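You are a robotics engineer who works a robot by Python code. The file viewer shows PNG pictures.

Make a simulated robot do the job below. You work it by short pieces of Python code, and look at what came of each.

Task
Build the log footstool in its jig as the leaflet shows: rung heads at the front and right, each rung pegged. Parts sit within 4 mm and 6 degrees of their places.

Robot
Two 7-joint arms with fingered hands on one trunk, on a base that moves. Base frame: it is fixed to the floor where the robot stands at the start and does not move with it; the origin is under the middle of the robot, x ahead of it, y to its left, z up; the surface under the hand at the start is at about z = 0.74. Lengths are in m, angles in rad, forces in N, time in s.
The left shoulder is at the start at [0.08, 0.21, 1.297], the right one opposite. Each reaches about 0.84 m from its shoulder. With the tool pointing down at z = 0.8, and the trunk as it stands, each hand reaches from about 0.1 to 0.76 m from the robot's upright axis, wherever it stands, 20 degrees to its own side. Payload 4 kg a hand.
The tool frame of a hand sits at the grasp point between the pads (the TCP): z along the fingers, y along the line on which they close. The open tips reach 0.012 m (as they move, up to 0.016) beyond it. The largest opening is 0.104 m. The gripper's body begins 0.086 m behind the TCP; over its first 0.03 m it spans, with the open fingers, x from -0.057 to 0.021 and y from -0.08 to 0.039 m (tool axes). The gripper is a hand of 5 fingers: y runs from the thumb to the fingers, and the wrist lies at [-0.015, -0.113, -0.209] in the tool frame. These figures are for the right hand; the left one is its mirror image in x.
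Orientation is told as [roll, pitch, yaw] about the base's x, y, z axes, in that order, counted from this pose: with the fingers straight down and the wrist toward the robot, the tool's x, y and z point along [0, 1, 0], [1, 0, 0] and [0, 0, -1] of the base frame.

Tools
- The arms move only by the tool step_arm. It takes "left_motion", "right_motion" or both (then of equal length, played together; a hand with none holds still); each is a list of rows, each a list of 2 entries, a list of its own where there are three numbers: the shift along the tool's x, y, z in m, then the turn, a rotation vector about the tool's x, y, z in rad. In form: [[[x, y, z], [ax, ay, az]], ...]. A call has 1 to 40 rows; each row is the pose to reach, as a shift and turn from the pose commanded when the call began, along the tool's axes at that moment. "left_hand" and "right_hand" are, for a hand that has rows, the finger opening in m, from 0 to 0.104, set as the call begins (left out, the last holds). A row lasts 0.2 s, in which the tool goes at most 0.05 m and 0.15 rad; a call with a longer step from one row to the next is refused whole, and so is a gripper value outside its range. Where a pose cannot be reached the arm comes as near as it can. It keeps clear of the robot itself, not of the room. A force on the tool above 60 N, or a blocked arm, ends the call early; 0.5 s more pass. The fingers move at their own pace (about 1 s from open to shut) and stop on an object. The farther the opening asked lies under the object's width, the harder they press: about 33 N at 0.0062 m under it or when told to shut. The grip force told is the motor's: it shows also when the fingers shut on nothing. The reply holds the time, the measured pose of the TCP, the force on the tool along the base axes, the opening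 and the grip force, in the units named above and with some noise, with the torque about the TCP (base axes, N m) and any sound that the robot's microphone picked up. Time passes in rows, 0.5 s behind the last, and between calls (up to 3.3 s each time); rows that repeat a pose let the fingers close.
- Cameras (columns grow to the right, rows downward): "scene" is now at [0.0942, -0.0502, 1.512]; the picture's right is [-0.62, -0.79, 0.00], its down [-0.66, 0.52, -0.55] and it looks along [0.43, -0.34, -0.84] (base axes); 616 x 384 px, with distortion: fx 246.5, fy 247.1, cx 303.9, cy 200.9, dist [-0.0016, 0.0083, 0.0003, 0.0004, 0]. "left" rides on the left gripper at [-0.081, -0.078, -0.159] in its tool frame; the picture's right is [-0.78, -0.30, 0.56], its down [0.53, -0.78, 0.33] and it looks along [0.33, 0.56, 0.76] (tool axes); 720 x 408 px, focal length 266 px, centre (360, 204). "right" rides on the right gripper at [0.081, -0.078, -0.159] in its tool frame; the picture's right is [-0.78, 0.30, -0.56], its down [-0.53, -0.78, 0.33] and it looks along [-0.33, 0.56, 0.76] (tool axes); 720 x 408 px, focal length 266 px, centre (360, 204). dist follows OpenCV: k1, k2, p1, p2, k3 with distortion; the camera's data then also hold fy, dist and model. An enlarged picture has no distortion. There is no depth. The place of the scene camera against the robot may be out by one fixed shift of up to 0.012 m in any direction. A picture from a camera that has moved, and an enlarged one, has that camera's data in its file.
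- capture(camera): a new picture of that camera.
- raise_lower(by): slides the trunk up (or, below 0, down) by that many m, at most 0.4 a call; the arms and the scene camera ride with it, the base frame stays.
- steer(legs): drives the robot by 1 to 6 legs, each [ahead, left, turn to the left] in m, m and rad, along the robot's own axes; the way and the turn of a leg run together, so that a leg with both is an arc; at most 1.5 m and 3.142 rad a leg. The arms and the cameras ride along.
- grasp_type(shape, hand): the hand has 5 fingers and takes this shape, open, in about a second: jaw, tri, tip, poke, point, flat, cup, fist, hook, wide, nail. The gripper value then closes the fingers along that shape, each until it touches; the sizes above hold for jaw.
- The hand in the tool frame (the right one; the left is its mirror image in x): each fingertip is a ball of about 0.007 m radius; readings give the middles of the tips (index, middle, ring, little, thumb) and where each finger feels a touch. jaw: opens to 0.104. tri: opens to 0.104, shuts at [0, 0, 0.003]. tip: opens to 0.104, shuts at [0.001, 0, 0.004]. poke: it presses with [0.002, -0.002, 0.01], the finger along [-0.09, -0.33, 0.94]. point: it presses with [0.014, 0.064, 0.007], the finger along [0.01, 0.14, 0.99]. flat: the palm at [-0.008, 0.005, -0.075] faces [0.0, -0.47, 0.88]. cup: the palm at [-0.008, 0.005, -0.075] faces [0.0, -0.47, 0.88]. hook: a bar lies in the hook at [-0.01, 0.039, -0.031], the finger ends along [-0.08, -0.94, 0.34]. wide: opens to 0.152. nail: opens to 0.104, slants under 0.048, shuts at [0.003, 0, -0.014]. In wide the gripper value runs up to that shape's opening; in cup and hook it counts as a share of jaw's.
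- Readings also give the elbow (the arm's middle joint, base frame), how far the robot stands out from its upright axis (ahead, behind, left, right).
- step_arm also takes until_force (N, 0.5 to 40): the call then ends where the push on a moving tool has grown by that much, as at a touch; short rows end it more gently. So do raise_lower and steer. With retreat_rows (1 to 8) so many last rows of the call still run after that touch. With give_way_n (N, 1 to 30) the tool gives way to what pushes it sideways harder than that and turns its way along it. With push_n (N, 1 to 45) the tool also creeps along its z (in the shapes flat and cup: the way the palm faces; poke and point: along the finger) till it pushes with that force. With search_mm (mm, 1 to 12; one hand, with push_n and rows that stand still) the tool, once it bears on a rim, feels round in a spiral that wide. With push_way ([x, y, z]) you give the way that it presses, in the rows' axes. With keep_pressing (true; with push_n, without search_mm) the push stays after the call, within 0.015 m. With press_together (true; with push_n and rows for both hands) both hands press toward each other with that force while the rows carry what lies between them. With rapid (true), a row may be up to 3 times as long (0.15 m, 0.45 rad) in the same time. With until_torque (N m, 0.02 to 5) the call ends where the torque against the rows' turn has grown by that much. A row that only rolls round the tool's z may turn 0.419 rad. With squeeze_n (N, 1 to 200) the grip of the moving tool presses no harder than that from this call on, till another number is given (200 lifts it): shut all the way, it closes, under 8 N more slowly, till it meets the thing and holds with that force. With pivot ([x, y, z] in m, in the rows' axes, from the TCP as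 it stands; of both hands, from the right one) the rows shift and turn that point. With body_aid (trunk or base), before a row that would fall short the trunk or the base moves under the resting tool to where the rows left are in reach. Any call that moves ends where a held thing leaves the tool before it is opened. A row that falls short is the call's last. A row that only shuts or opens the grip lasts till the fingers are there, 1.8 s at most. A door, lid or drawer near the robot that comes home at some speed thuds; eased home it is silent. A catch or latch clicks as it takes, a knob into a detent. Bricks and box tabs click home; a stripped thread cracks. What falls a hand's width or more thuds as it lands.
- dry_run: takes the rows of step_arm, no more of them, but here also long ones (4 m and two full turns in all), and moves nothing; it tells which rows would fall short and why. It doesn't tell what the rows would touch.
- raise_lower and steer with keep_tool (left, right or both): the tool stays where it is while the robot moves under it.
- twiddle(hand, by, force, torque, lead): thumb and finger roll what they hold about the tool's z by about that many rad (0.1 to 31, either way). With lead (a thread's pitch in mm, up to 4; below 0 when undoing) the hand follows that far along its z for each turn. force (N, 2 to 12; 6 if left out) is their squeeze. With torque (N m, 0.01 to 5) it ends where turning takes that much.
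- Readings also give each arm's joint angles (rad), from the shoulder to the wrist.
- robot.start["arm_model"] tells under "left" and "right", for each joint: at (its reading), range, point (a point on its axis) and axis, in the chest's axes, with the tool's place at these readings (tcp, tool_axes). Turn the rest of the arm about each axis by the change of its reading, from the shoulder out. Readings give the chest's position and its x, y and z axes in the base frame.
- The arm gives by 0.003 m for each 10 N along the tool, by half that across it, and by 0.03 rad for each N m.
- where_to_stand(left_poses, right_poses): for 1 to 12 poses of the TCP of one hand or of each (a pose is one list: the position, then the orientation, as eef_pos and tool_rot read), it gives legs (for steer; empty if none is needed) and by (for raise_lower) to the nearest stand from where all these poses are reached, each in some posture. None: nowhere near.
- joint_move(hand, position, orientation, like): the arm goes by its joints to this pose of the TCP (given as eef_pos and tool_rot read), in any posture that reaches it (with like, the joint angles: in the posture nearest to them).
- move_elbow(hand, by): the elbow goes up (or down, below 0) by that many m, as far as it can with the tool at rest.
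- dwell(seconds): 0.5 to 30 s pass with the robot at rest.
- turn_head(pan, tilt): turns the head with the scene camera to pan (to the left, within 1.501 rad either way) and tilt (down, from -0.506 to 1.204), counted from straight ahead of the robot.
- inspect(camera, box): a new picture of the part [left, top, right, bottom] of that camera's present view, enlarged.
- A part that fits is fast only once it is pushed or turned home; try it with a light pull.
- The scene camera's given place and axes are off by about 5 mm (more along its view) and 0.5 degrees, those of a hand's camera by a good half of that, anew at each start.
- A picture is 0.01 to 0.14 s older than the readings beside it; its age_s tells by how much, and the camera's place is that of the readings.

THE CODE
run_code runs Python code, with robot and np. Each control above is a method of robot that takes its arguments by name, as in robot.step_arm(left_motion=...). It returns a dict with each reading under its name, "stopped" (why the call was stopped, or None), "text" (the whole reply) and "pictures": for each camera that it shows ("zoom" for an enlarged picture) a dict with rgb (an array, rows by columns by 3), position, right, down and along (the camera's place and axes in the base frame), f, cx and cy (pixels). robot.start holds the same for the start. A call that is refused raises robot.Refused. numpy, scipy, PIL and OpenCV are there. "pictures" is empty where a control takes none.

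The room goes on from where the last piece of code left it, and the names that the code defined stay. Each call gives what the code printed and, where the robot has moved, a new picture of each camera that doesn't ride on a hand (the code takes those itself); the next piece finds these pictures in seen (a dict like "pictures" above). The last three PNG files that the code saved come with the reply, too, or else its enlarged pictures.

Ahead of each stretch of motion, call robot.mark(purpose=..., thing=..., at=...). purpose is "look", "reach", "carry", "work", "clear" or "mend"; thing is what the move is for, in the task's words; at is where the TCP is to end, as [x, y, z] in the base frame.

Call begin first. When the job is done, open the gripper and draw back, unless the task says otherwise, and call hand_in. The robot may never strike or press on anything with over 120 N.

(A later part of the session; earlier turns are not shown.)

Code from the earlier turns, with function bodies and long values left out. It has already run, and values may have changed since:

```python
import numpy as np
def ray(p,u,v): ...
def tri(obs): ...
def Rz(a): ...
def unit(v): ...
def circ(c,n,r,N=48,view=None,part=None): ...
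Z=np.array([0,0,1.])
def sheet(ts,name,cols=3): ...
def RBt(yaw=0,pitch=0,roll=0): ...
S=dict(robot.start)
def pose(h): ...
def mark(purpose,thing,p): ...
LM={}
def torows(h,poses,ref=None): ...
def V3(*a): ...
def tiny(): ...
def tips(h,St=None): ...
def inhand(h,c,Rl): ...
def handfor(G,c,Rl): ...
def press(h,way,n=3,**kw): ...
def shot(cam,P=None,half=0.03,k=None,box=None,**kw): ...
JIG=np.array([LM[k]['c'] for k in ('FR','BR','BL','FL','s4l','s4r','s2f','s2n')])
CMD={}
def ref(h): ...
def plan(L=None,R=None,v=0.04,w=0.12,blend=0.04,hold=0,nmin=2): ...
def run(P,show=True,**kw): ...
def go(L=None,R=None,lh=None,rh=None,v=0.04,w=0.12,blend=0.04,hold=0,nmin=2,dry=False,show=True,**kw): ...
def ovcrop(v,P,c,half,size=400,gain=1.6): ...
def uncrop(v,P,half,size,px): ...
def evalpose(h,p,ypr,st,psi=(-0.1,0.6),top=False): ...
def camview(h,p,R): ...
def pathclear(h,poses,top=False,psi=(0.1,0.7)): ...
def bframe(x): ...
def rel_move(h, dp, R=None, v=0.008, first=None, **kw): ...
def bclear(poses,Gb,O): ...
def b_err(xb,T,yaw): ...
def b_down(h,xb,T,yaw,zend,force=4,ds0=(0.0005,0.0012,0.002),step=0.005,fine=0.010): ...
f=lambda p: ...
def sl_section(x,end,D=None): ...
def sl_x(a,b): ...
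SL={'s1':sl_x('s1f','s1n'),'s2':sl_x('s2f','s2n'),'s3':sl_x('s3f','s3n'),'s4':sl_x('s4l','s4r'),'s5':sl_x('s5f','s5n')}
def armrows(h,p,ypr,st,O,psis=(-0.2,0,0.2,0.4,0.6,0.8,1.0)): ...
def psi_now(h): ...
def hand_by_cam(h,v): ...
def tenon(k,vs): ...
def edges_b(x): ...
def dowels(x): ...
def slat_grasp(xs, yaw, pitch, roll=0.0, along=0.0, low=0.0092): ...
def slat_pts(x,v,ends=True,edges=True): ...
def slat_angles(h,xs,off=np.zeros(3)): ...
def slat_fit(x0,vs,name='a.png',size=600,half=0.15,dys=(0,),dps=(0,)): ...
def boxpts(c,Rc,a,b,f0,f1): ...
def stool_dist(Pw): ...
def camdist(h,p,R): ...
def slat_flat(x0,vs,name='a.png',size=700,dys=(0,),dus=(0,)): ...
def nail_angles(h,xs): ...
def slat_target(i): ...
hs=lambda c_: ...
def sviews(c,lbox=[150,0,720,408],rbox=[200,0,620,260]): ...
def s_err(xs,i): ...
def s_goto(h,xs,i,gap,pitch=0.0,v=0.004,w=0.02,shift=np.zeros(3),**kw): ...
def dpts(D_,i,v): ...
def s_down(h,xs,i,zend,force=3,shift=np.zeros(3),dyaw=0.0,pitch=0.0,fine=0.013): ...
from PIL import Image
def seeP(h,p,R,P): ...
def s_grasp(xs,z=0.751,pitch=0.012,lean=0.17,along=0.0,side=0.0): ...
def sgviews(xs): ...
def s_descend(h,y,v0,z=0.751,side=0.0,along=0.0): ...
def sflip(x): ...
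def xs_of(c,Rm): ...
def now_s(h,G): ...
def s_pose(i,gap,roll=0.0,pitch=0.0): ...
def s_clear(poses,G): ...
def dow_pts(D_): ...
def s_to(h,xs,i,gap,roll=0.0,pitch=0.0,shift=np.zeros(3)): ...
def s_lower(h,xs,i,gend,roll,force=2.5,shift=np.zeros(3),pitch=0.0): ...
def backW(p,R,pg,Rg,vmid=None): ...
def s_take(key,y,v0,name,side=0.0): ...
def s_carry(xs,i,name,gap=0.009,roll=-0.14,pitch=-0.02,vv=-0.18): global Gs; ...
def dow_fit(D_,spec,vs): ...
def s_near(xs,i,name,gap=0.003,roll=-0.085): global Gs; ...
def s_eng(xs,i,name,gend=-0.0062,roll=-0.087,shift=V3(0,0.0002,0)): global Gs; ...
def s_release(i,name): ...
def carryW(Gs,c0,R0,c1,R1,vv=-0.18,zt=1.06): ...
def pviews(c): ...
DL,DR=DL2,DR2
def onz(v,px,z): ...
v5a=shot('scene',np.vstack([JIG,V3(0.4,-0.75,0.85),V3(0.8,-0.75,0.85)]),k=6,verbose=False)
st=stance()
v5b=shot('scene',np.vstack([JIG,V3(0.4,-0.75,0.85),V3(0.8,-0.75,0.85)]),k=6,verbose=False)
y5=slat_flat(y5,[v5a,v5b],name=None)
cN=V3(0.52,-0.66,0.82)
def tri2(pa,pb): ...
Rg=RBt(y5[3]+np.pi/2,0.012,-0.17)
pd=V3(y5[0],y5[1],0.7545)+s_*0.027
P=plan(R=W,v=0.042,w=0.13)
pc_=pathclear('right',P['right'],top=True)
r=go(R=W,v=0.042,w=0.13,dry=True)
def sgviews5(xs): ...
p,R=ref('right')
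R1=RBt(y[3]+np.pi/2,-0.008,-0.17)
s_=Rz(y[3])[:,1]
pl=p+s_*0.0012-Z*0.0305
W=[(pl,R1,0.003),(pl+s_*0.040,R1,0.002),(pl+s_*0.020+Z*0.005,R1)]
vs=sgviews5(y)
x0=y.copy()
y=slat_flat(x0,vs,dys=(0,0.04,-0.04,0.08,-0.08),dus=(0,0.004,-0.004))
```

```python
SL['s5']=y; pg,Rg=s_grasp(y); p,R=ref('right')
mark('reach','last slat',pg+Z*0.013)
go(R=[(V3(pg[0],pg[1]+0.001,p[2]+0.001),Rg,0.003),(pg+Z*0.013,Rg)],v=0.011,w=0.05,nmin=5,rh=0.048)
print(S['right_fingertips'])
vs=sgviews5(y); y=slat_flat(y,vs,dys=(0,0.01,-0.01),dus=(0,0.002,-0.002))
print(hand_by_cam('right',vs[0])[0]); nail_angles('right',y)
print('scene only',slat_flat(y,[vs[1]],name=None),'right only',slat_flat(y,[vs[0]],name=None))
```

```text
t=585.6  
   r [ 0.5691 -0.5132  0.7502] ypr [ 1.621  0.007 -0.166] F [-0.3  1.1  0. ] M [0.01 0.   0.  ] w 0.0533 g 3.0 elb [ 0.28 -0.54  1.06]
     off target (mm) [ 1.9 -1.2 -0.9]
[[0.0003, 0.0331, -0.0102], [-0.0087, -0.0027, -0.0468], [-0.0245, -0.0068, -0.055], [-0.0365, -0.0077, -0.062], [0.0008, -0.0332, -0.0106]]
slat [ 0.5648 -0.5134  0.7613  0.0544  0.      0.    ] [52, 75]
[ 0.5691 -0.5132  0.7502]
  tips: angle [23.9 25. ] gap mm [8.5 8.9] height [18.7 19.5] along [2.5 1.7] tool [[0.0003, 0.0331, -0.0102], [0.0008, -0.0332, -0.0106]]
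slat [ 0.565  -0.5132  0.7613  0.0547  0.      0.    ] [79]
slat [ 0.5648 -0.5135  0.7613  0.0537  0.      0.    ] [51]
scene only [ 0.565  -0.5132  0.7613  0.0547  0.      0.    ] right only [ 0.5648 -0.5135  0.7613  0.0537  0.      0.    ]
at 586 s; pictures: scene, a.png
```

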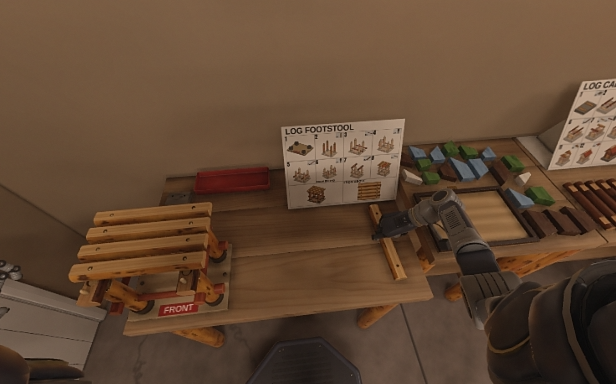

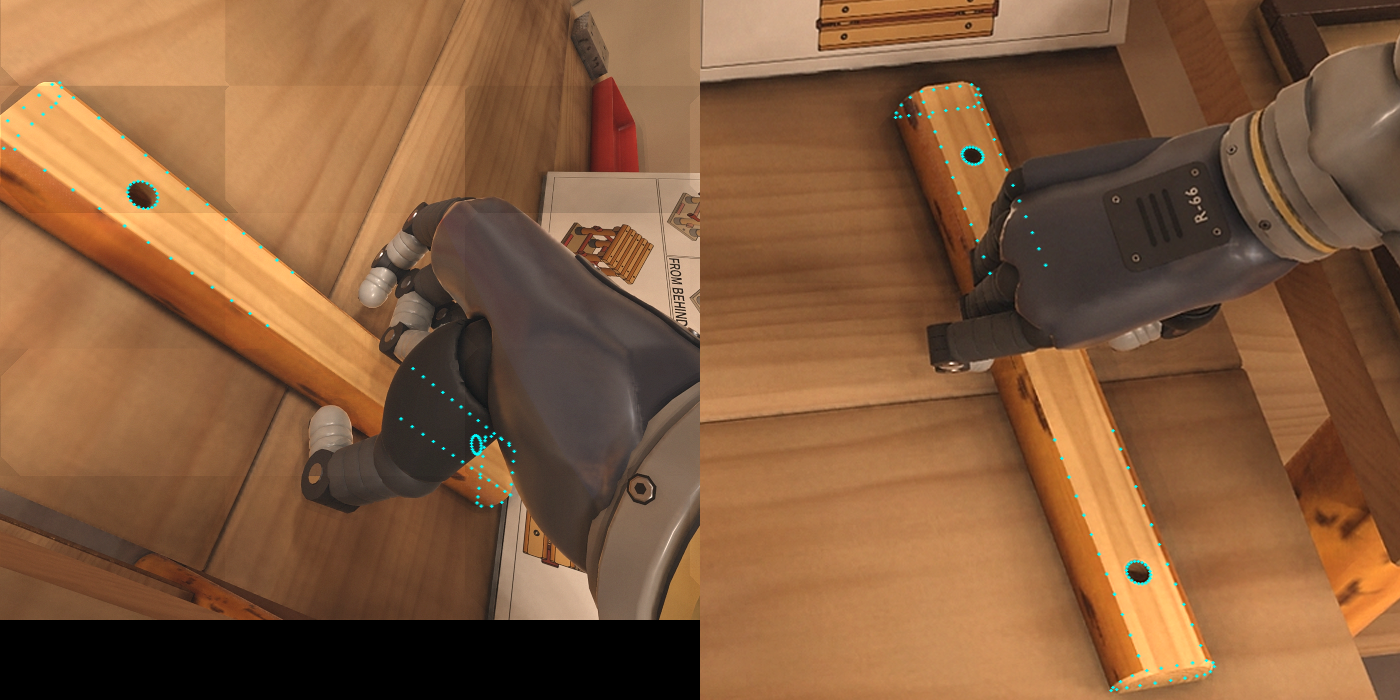

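```python
SL['s5']=y; pg,Rg=s_grasp(y,z=0.7505,along=-0.0003); p,R=pose('right'); d=pg-p; print(d)
mark('reach','last slat',pg)
r=rel_move('right',d,first=V3(d[0],d[1],-0.004),v=0.006)
assert not r.get('stopped') and np.linalg.norm(S['right_wrist_force'])<6
press('right',-Z,n=5,push_n=3); CMD['right']=None
nail_angles('right',y)
hts=tips('right')[[0,4],2]-0.7412
assert hts.mean()<0.0098, hts
p,R=pose('right')
run({'right':[(p+V3(0,0,0.0005),R)]*2},right_hand=0.0,squeeze_n=7.9); nail_angles('right',y)
assert 0.033<S['right_gripper_width']<0.039 and S['right_grasp_force']>6
p,R=ref('right'); mark('carry','last slat',p+Z*0.012)
run({'right':[(p+Z*d,R) for d in (0.001,0.003,0.007,0.011,0.012)]})
vs=sgviews5(y); x0=y.copy(); x0[2]+=0.0105
xs=slat_fit(x0,vs,size=700,dps=(0,0.03,-0.03),dys=(0,-0.015)); nail_angles('right',xs)
```

```text
[-0.0012 -0.0001 -0.0126]
t=586.9  
   r [ 0.5684 -0.5138  0.7383] ypr [ 1.621  0.007 -0.166] F [-0.6 -0.3 -0.5] M [ 0.02  0.02 -0.04] w 0.0475 g 0.1 elb [ 0.29 -0.53  1.06]
     off target (mm) [ 1.4 -1.2  0.3]
t=588.3  {'right_mean force': [-0.07, -0.34, 1.7], 'right_touch': [None, [-0.0082, 0.0123, -0.0226], None, None, None]}
   r [ 0.5675 -0.5137  0.7353] ypr [ 1.621  0.005 -0.168] F [-0.4 -1.   3.9] M [ 0.06 -0.02 -0.01] w 0.0477 g 0.1 elb [ 0.29 -0.53  1.06]
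  tips: angle [6.6 7.2] gap mm [3.9 5.5] height [7.6 8.2] along [-0.7 -0.3] tool [[0.0012, 0.0318, -0.0142], [0.0005, -0.0326, -0.0143]]
t=589.6  {'right_touch': [[0.0008, 0.0205, -0.0114], None, None, None, [-0.0002, -0.0199, -0.0104]]}
   r [ 0.5673 -0.5135  0.7353] ypr [ 1.621  0.007 -0.166] F [ 1.5 -0.3  0.7] M [-0.   -0.02 -0.03] w 0.0359 g 7.5 elb [ 0.29 -0.54  1.06]
     off target (mm) [-0.2  0.2 -0.5]
  tips: angle [ 6.8 11.2] gap mm [-3.1 -1.3] height [6.9 9.1] along [-1.6 -1. ] tool [[0.002, 0.0246, -0.0136], [0.0009, -0.0257, -0.0153]]
t=591.0  {'right_touch': [[0.0011, 0.0197, -0.0128], None, None, None, [0.0001, -0.0195, -0.0098]]}
   r [ 0.5672 -0.514   0.7465] ypr [ 1.621  0.007 -0.166] F [-1.2 -0.5 -0.4] M [ 0.03 -0.   -0.03] w 0.0346 g 7.8 elb [ 0.28 -0.54  1.06]
     off target (mm) [-0.2 -0.4 -1. ]
slat [ 0.563  -0.5147  0.7711  0.0486 -0.0255  0.0069] [54, 67] moved in hand [-0.0018 -0.0013 -0.0007 -0.0057 -0.0255  0.0069]
  tips: angle [10.1 13.7] gap mm [-3.3 -1.7] height [ 8.3 10.2] along [-0.4 -0.4] tool [[0.002, 0.0235, -0.0137], [0.0019, -0.0258, -0.0149]]
at 591 s; pictures: scene, a.png
```

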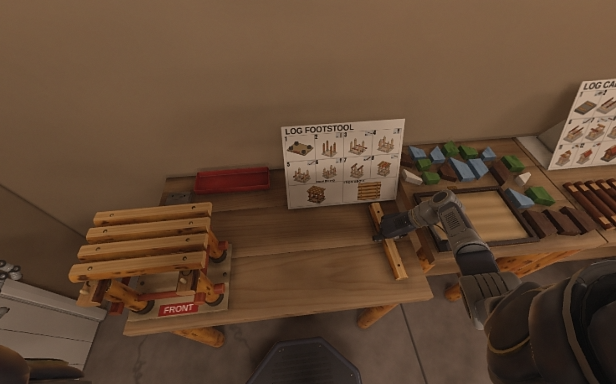

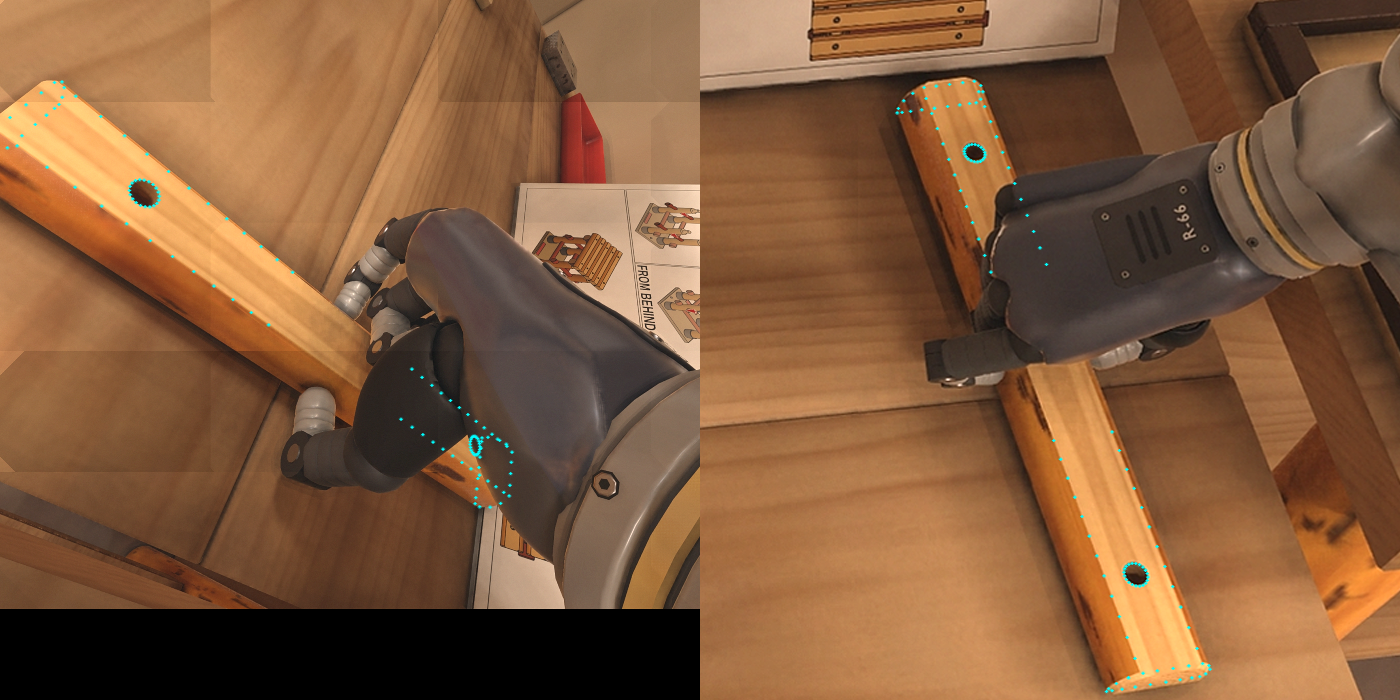

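```python
xsf=sflip(xs); c0,R0=bframe(xsf); Gs=inhand('right',c0,R0); c1,R1=s_pose(0,0.009,-0.12,-0.025)
y0=np.arctan2(R0[1,0],R0[0,0])%(2*np.pi); y1=np.arctan2(R1[1,0],R1[0,0]); f=lambda t: Rz(y0+(y1-y0)*t)
W=[(*handfor(Gs,c0+V3(-0.006,0.012,0.05),f(0.02)),0.03),(*handfor(Gs,V3(0.555,-0.40,0.95),f(0.3)),0.06),(*handfor(Gs,V3(0.545,-0.22,1.04),f(0.68)),0.06),(*handfor(Gs,V3(0.50,-0.06,1.058),f(0.9)),0.05),
   (*handfor(Gs,V3(c1[0]+0.004,c1[1]-0.02,1.05),R1),0.025),handfor(Gs,c1,R1)]
P=plan(R=W,v=0.03,w=0.11); print(len(P['right']),s_clear(P['right'],Gs)); print(pathclear('right',P['right'],top=True))
print('cams apart',np.linalg.norm(camview('right',*W[-1])['position']-camview('left',*pose('left'))['position']), camview('right',*W[-1])['position'])
go(R=W,v=0.03,w=0.11,dry=True); tiny()
```

```text
31 [0.5, 0.497, 0.49, 0.465, 0.436, 0.406, 0.377, 0.347, 0.314, 0.279, 0.244, 0.209, 0.176, 0.143, 0.111, 0.082, 0.056, 0.036, 0.035, 0.038, 0.04, 0.04, 0.039, 0.037, 0.036, 0.034, 0.032, 0.029, 0.018, 0.006, 0.002]
[[0.484 0.482 0.479 0.474 0.47  0.467 0.465 0.461 0.454 0.443 0.428 0.409 0.388 0.366 0.343 0.32  0.297 0.275 0.254 0.235 0.218 0.204 0.193 0.184 0.178 0.175
  0.176 0.18  0.182 0.18  0.179]
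 [0.655 0.625 0.596 0.603 0.63  0.622 0.621 0.606 0.626 0.649 0.685 0.632 0.596 0.581 0.496 0.404 0.32  0.255 0.214 0.18  0.158 0.148 0.151 0.159 0.172 0.191
  0.217 0.255 0.316 0.365 0.383]]
cams apart 0.15946831427161268 [0.3135 0.2506 1.1391]
dry 31 rows: right hand would fall short: row 29, 30, 31 (row 29: the arm would meet the other arm; short by 0.013 m and 0.0 rad; the last pose is in reach with the trunk moved by 0.1 m; with body_aid the robot looks for a place from which the rows are in reach)
right
at 591 s; pictures: scene, t.png
```

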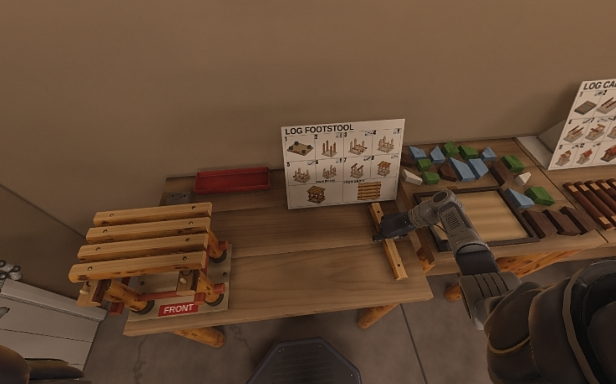

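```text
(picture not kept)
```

```python
pL,RL=pose('left'); KP0=np.array([[0.4055,0.257,1.015],[0.407,0.055,1.015],[0.385,0.296,0.995]])
for dp,ypr in (((-0.06,0,-0.03),(-0.17,-0.33,-0.45)),((-0.08,0.0,-0.03),(-0.17,-0.33,-0.45)),((-0.06,0.0,0.0),(-0.17,-0.33,-0.45)),((-0.05,-0.01,-0.05),(-0.17,-0.4,-0.45)),((-0.09,-0.01,-0.02),(-0.12,-0.33,-0.40))):
    tl=(pL+V3(*dp),RBt(*ypr)); Pl=plan(L=[tl],v=0.015,w=0.05)['left']; Pl=Pl+[Pl[-1]]*(len(P['right'])-len(Pl))
    r=robot.dry_run(left_motion=torows('left',Pl,ref('left')),right_motion=torows('right',P['right'],ref('right')))
    print(dp,r['text'].split('fingertips')[0][:200].replace('\n',' '),np.round(evalpose('left',tl[0],ypr,st,top=True),2)); print(np.round(seeP('left',*tl,KP0),2).tolist())
tiny()
```

```text
(-0.06, 0, -0.03) every row is in reach left  [0.12 0.8  0.15 0.25]
[[470.17, 89.79, 0.21], [649.16, 11.31, 0.24], [446.81, 139.75, 0.2]]
(-0.08, 0.0, -0.03) every row is in reach left  [0.1  0.8  0.15 0.25]
[[453.53, 85.93, 0.23], [624.02, 12.66, 0.26], [431.07, 132.1, 0.22]]
(-0.06, 0.0, 0.0) every row is in reach left  [0.1  0.88 0.15 0.23]
[[470.11, 125.26, 0.23], [636.71, 47.56, 0.26], [448.71, 172.71, 0.22]]
(-0.05, -0.01, -0.05) every row is in reach left  [0.15 0.75 0.14 0.3 ]
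[[464.37, 73.09, 0.2], [654.54, -4.35, 0.23], [439.55, 124.11, 0.18]]
(-0.09, -0.01, -0.02) every row is in reach left  [0.16 1.   0.15 0.31]
[[444.4, 94.4, 0.23], [633.03, 8.62, 0.25], [420.11, 141.33, 0.22]]
at 591 s; pictures: scene, t.png
```

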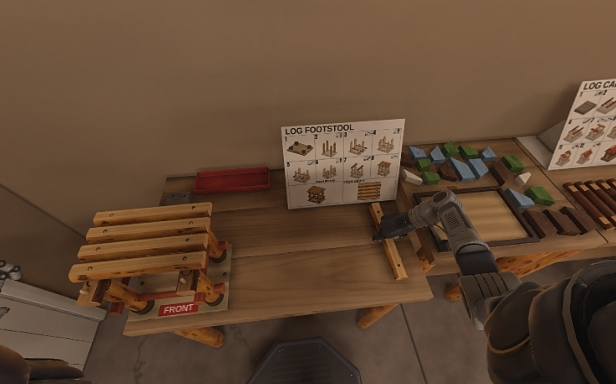

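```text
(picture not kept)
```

```python
tl=(pL+V3(-0.08,-0.003,-0.02),RBt(-0.14,-0.33,-0.42)); Pl=plan(L=[tl],v=0.012,w=0.05)['left']
Pr=P['right']; ext=Pr+[(Pr[-1][0]+V3(-0.004,0.004,-0.018),Pr[-1][1])]
pad=lambda A,n: A+[A[-1]]*(n-len(A))
r=robot.dry_run(left_motion=torows('left',pad(Pl,len(ext)),ref('left')),right_motion=torows('right',ext,ref('right'))); print(r['text'][:80]); assert 'every row is in reach' in r['text']
mark('carry','last slat',Pr[-1][0])
run({'left':pad(Pl,len(Pr)),'right':Pr})
def pviews(c):
    return [shot('right',box=[0,0,560,408],k=4,verbose=False),shot('scene',np.vstack([JIG,c+V3(0.03,0.15,0),c+V3(0.03,-0.15,0),V3(0.38,0.28,0.99),V3(0.61,0.0,0.99)]),k=6,verbose=False),shot('left',box=[330,0,720,330],k=5,verbose=False)]
x0=now_s('right',Gs); vs=pviews(x0[:3]); x0[5]+=0.04; x0[4]+=0.02; xs=slat_fit(x0,vs,dys=(0,0.03,-0.03),dps=(0,0.03,-0.03)); s_err(xs,0); nail_angles('right',xs)
```

```text
every row is in reach
left fingertips at the last pose, as now bent (base frame)
t=598.4  {'right_touch': [[0.001, 0.0199, -0.0108], None, None, None, [0.0006, -0.0193, -0.0095]]}
   l [0.3412 0.3862 0.9627] ypr [-0.14  -0.332 -0.421] F [-0.6 -0.1 -0.5] M [ 0.01 -0.03  0.01] w 0.0503 g 0.0 elb [0.16 0.21 1.07]
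   r [0.4043 0.1522 0.9968] ypr [ 0.015 -0.107 -0.117] F [ 0.1  0.  -1.5] M [ 0.05  0.02 -0.01] w 0.0341 g 7.4 elb [ 0.29 -0.14  1.18]
     off target (mm) [0.2 0.2 0.2]
     off target (mm) [-3.  -0.1 -2.8]
slat [ 0.4007  0.1558  1.02    1.5807  0.0193 -0.1056] [22, 44, 32] moved in hand [-0.0002  0.0008 -0.0013 -0.0059  0.0229 -0.0247]
  hole bottoms minus dowel tips (mm): left [-3.9 -1.2  3. ] right [-3.1  0.7  6.9] pitch 0.019 roll -0.106
  tips: angle [13.6 13. ] gap mm [-2.5 -1.9] height [9.9 9.8] along [0.1 0.5] tool [[0.002, 0.0235, -0.0137], [0.0025, -0.0261, -0.0137]]
at 598 s; pictures: scene, a.png
```

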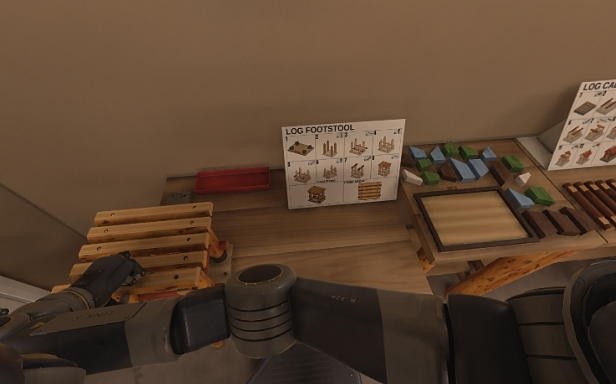

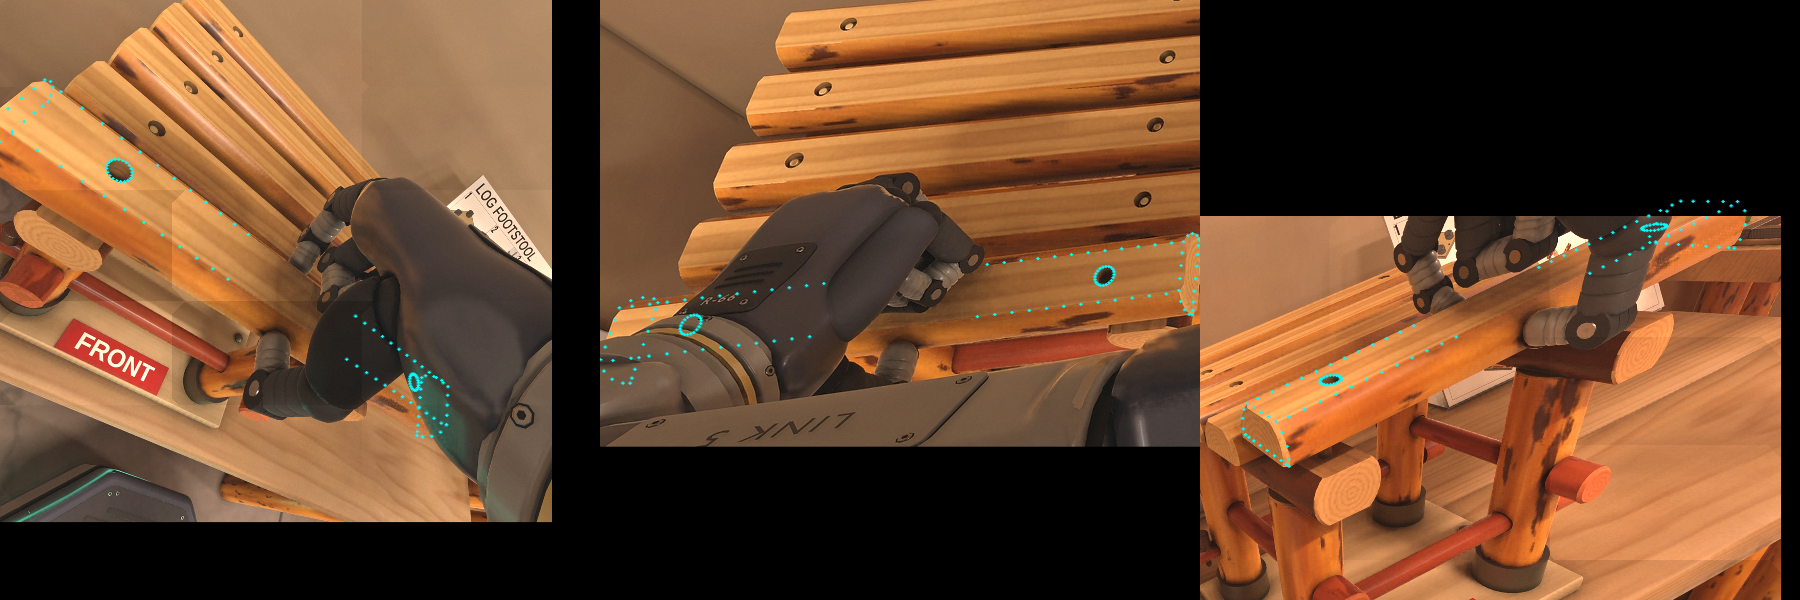

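```python
def s_close(xs,vs,i):
    O=np.vstack([slat_pts(xs,vs[0])[0],sl_section(xs,1)[::2],sl_section(xs,-1)[::2],dow_pts(DL[i:i+1]),dow_pts(DR[i:i+1])]+[circ(d+Z*0.019,Z,0.0023,10)[0] for d in np.vstack([DL[i+1:],DR[i+1:]])])
    sheet([ovcrop(vs[2],O,DL[i]+V3(0.02,0,0.02),0.07,660,2.0),ovcrop(vs[0],O,DL[i]+V3(0.025,0,0.03),0.06,660,2.0),ovcrop(vs[1],O,DR[i]+V3(0.03,0,0.03),0.06,660,2.0)],'a.png')
for k in range(2): xs=slat_fit(xs,vs,name=None,dys=(0,0.005,-0.005),dps=(0,0.01,-0.01)); s_err(xs,0)
s_close(xs,vs,0)
```

```text
slat [ 0.4009  0.1558  1.02    1.579   0.019  -0.1197] [20, 45, 37] moved in hand [ 0.0002 -0.0001 -0.0001 -0.0017 -0.0003 -0.0141]
  hole bottoms minus dowel tips (mm): left [-3.3 -1.2  3. ] right [-2.8  0.6  6.8] pitch 0.019 roll -0.120
slat [ 0.4009  0.1558  1.02    1.5794  0.0189 -0.1203] [22, 46, 38] moved in hand [-0.      0.      0.      0.0004 -0.0001 -0.0007]
  hole bottoms minus dowel tips (mm): left [-3.3 -1.2  3. ] right [-2.8  0.7  6.8] pitch 0.019 roll -0.120
at 598 s; pictures: a.png
```

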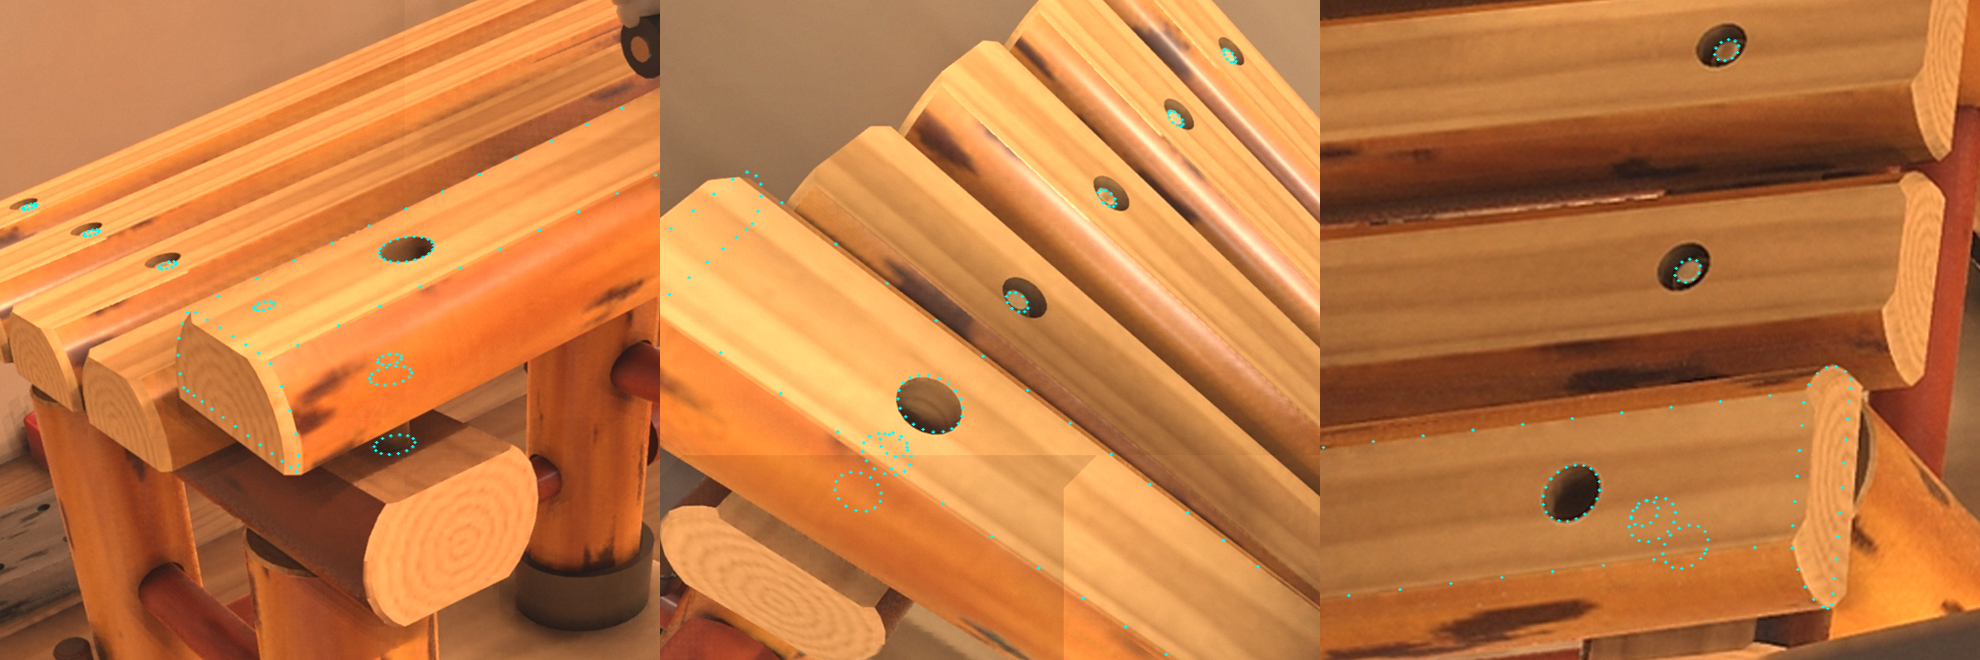

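```python
xs,vs=s_near(xs,0,'last slat',gap=0.003,roll=-0.105)
xs=slat_fit(xs,vs,name=None,dys=(0,0.005,-0.005),dps=(0,0.01,-0.01)); s_err(xs,0); s_close(xs,vs,0)
```

```text
t=599.2  {'right_touch': [[0.0006, 0.0195, -0.01], None, None, None, [0.0001, -0.0205, -0.0085]]}
   r [0.4066 0.1512 0.9938] ypr [ 0.005 -0.097 -0.103] F [-0.7  0.1 -0.5] M [-0.02  0.   -0.02] w 0.0341 g 7.6 elb [ 0.29 -0.14  1.18]
     off target (mm) [-2.1 -1.3 -2.5]
slat [ 0.4041  0.1564  1.0172  1.5825 -0.0041 -0.1076] [24, 50, 35] moved in hand [ 0.0005  0.0018  0.0002  0.0115 -0.0092  0.0026]
  hole bottoms minus dowel tips (mm): left [-0.7 -0.2  2.5] right [0.5 1.7 1.7] pitch -0.004 roll -0.108
  tips: angle [13.4 13.2] gap mm [-3.4 -1. ] height [ 9.6 10.1] along [-2.  -1.2] tool [[0.002, 0.0235, -0.0137], [0.0025, -0.0261, -0.0137]]
slat [ 0.4041  0.1565  1.0172  1.5833 -0.0051 -0.1076] [27, 49, 37] moved in hand [-0.      0.0001  0.      0.0008 -0.0009  0.    ]
  hole bottoms minus dowel tips (mm): left [-0.8 -0.   2.6] right [0.5 1.8 1.6] pitch -0.005 roll -0.108
at 599 s; pictures: scene, a.png
```

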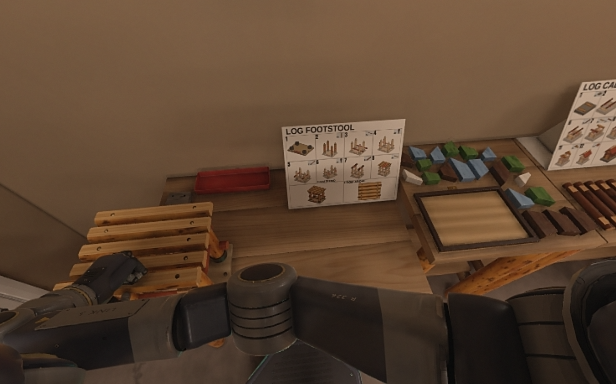

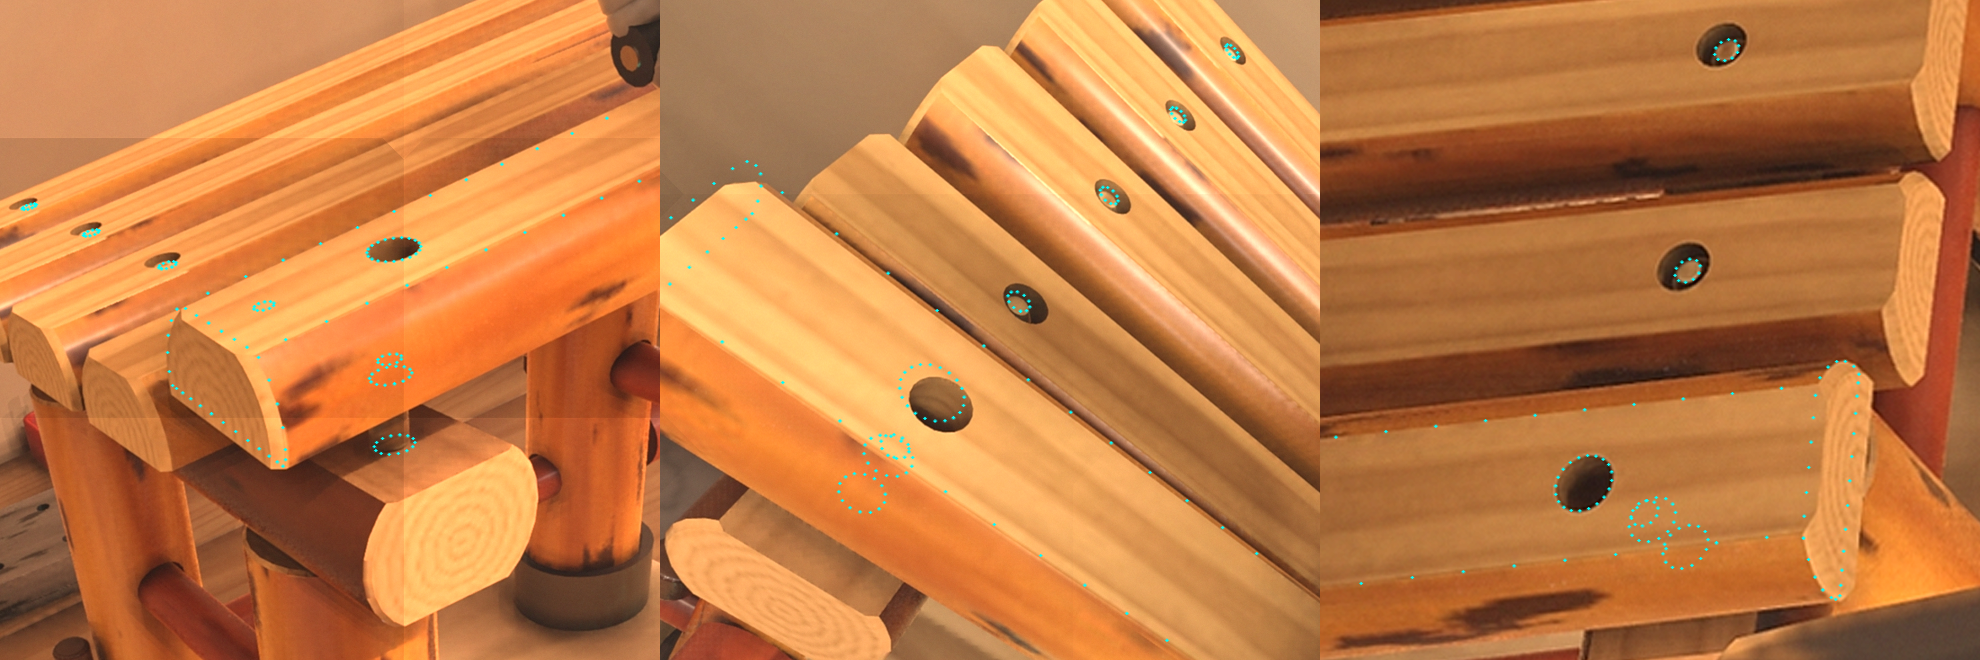

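```python
i=0
a=uncrop(vs[2],DL[i]+V3(0.02,0,0.02),0.07,660,(393.5,249)); b_=uncrop(vs[0],DL[i]+V3(0.025,0,0.03),0.06,660,(940.5-660,404.5)); c_=uncrop(vs[1],DR[i]+V3(0.03,0,0.03),0.06,660,(1585-1320,483))
HL,res=tri([(vs[2],*a),(vs[0],*b_)]); print(HL,res)
d=ray(vs[1],*c_); ts=np.linspace(0.4,0.8,4001); Q=vs[1]['position']+ts[:,None]*d; HR=Q[np.argmin(abs(np.linalg.norm(Q-HL,axis=1)-0.2))]; print(HR)
ax=unit(HL-HR); x1=np.r_[(HL+HR)/2,np.arctan2(ax[1],ax[0]),-np.arcsin(ax[2]),-0.105]; s_err(x1,0)
x2=slat_fit(x1,vs,name=None); s_err(x2,0); s_close(x2,vs,0); print(hand_by_cam('right',vs[0])[0])
```

```text
[0.4034 0.2552 1.0169] [0.0009 0.0009]
[0.4044 0.0552 1.019 ]
  hole bottoms minus dowel tips (mm): left [-0.2 -1.7  1.7] right [-0.4  0.2  3.9] pitch 0.011 roll -0.105
slat [ 0.4035  0.1553  1.0185  1.5799  0.0054 -0.1043] [24, 47, 16] moved in hand [-0.0004  0.0001  0.0005  0.0042 -0.0054  0.0007]
  hole bottoms minus dowel tips (mm): left [-1.1 -1.5  2.8] right [-0.5  0.4  3.9] pitch 0.005 roll -0.104
[0.4066 0.1512 0.9938]
at 599 s; pictures: a.png
```

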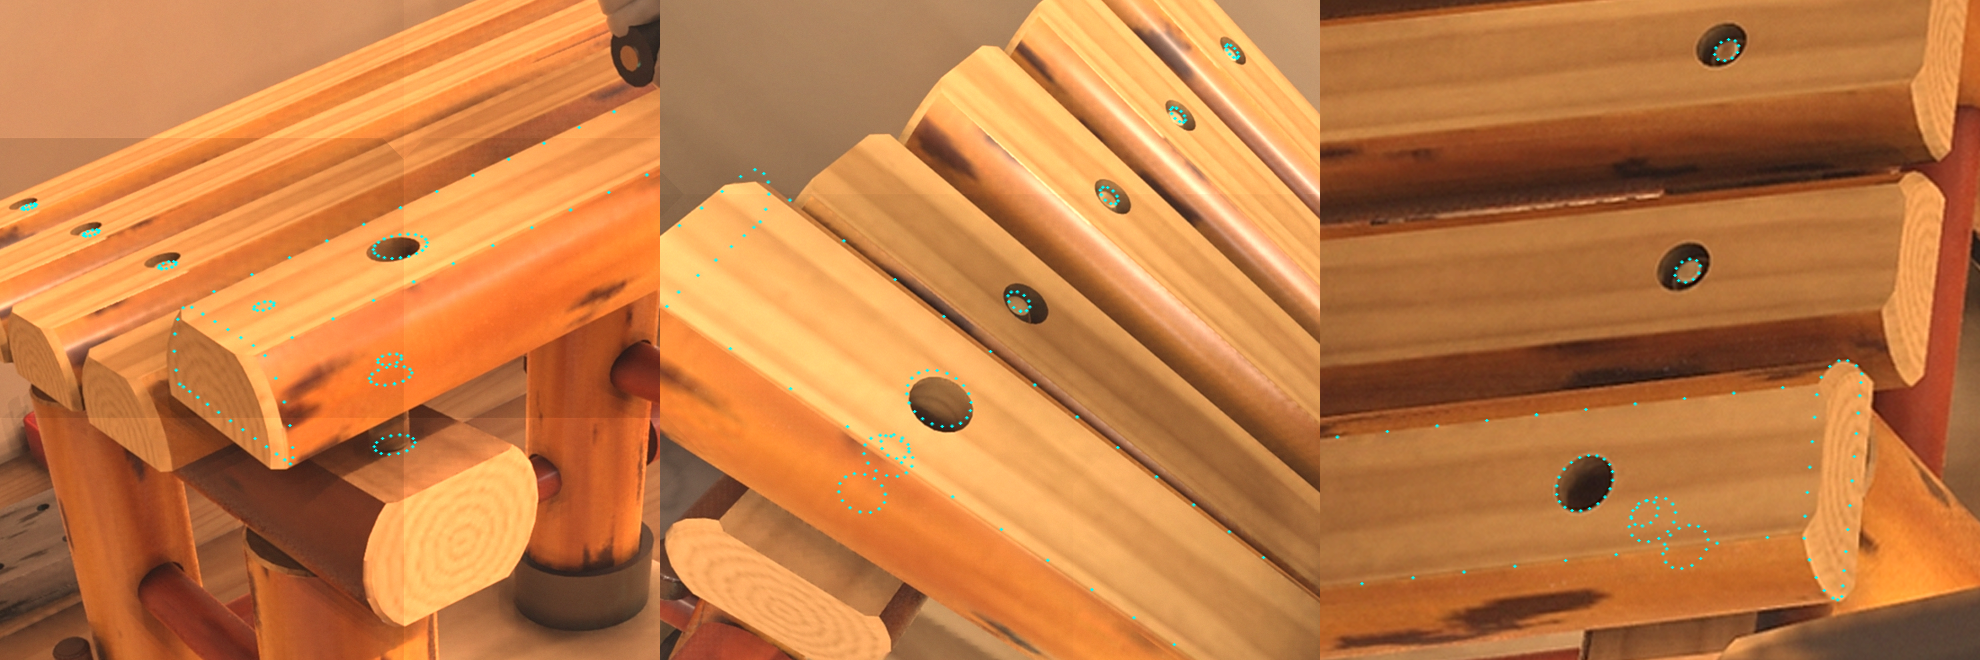

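```python
xs=(x1+xs)/2; s_err(xs,0)
xs,vs=s_eng(xs,0,'last slat',gend=-0.0065,roll=xs[5],shift=V3(0,0.0002,0)); s_close(xs,vs,0)
```

```text
hole bottoms minus dowel tips (mm): left [-0.5 -0.8  2.2] right [0.  1.  2.8] pitch 0.003 roll -0.106
t=601.1  {'right_touch': [[-0.0006, 0.02, -0.01], None, None, None, [-0.0012, -0.02, -0.0083]]}
   r [0.4061 0.1533 0.9856] ypr [ 0.005 -0.097 -0.103] F [ 0.7  0.4 -0.4] M [ 0.01  0.03 -0.01] w 0.0345 g 8.3 elb [ 0.29 -0.14  1.17]
     off target (mm) [-1.8  1.3 -0.5]
slat [ 0.4047  0.1564  1.0081  1.582  -0.0206 -0.059 ] [42, 53, 33] moved in hand [ 0.0012 -0.0016 -0.0013  0.0025 -0.0234  0.0473]
  hole bottoms minus dowel tips (mm): left [-1.   0.2 -5. ] right [ 0.   2.1 -9.1] pitch -0.021 roll -0.059
  tips: angle [15.5 14. ] gap mm [-2.4 -0.4] height [10.8 10.6] along [ 0.1 -0.1] tool [[0.0022, 0.0248, -0.0127], [0.0016, -0.0261, -0.0144]]
at 601 s; pictures: scene, a.png
```

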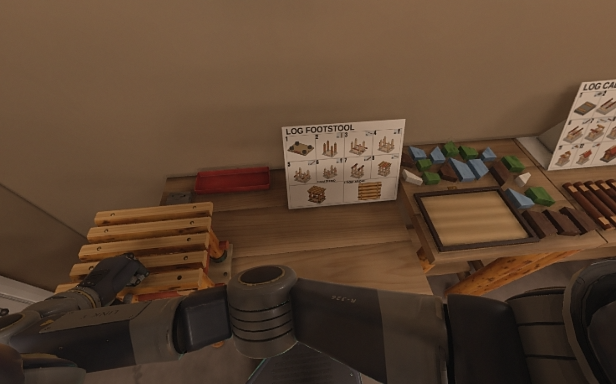

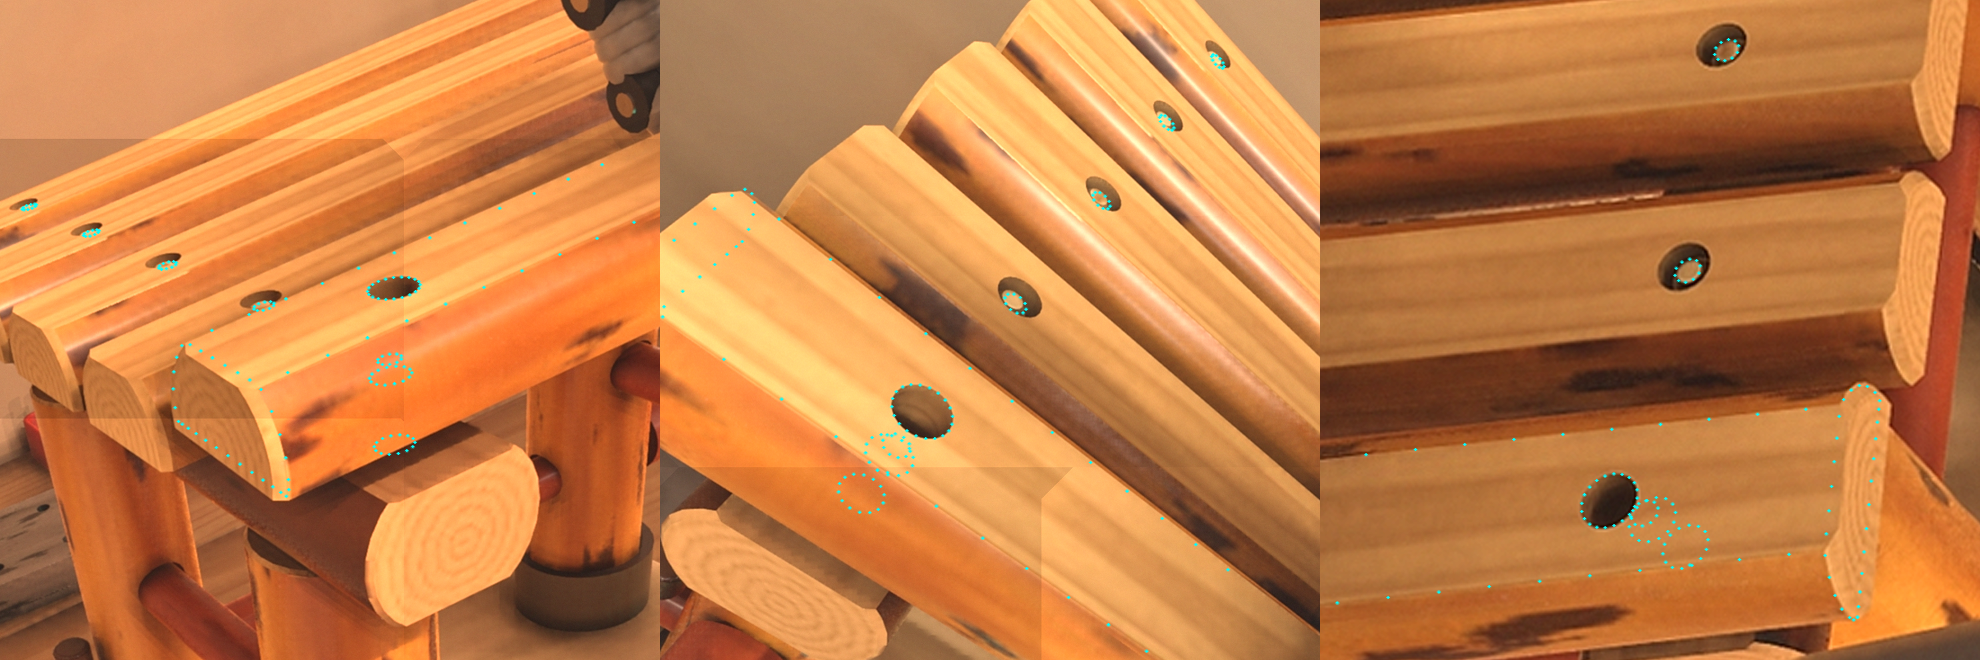

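```python
xa,vs=s_release(0,'last slat')
```

```text
t=602.8  
   r [0.4057 0.1537 0.9874] ypr [ 0.005 -0.097 -0.103] F [ 0.5  0.  -0.4] M [ 0.02 -0.    0.02] w 0.0461 g 0.1 elb [ 0.29 -0.14  1.18]
     off target (mm) [0.5 0.9 0. ]
slat [0.4065 0.1568 0.9971 1.5696 0.0005 0.0063] [33, 27, 50] moved in hand [ 0.0001  0.0011  0.0008 -0.0071  0.0005  0.0063]
at 603 s; pictures: scene, a.png
```

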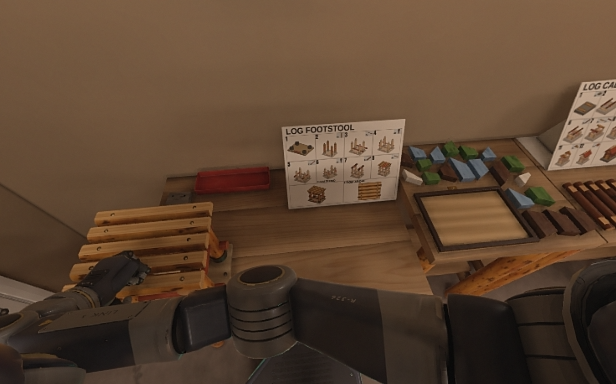

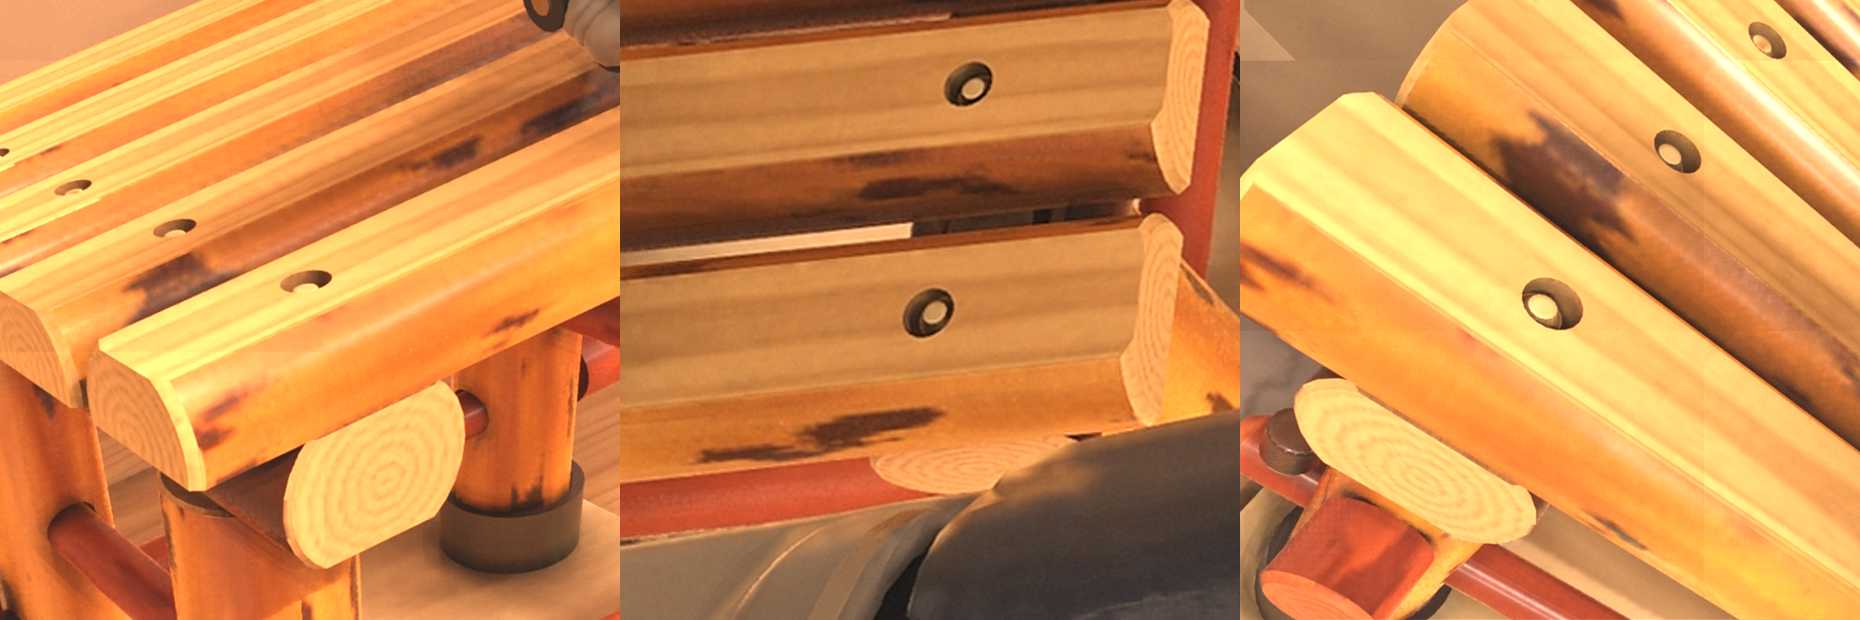

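```python
p,R=pose('right'); CMD['right']=None
tg=(V3(0.54,-0.17,0.92),RBt(1.45,-0.25,-0.05))
print(np.round(seeP('right',*tg,np.array([[0.6,0.055,0.86],[0.6,0.257,0.86],[0.43,0.055,0.76],[0.39,0.02,0.99],[0.6,0.02,0.99]])),2))
W=[(p+V3(-0.002,0,0.05),R,0.02),(V3(0.49,-0.04,1.05),RBt(0.45,-0.08,-0.12),0.05),(V3(0.535,-0.16,1.0),RBt(1.05,-0.15,-0.08),0.05),tg]
P=plan(R=W,v=0.04,w=0.13); pc_=pathclear('right',P['right'],top=True); print(len(P['right']),pc_.min(1))
r=go(R=W,v=0.04,w=0.13,dry=True); assert 'every row is in reach' in r['text']
mark('clear','footstool',tg[0])
go(R=W,v=0.04,w=0.13,rh=0.05)
vS=shot('scene',np.vstack([JIG,V3(0.38,0.32,1.0),V3(0.62,0.32,1.0),V3(0.62,-0.02,1.0),V3(0.36,-0.02,0.74)]),k=6,verbose=False)
vL=shot('left',box=[200,0,720,408],k=4,verbose=False); vR=shot('right',box=[100,0,720,330],k=4,verbose=False)
for v,n in ((vS,'a.png'),(vL,'b.png'),(vR,'c.png')):
    im=Image.fromarray(np.clip(v['rgb'].astype(float)*1.7,0,255).astype(np.uint8)); im.thumbnail((1600,1300)); im.save(n)
```

```text
[[370.03 155.67   0.41]
 [372.38  94.47   0.54]
 [237.04 132.49   0.39]
 [282.17 -60.23   0.21]
 [445.12 107.32   0.31]]
17 [0.178 0.244]
dry 17 rows: every row is in reach
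right 
t=607.2  
   r [ 0.5371 -0.1704  0.9155] ypr [ 1.442 -0.255 -0.044] F [-0.3 -0.7  0.6] M [-0.04 -0.   -0.02] w 0.0497 g 0.0 elb [ 0.26 -0.48  1.03]
     off target (mm) [-2.9 -0.4 -4.5]
at 607 s; pictures: scene, a.png, b.png, c.png
```

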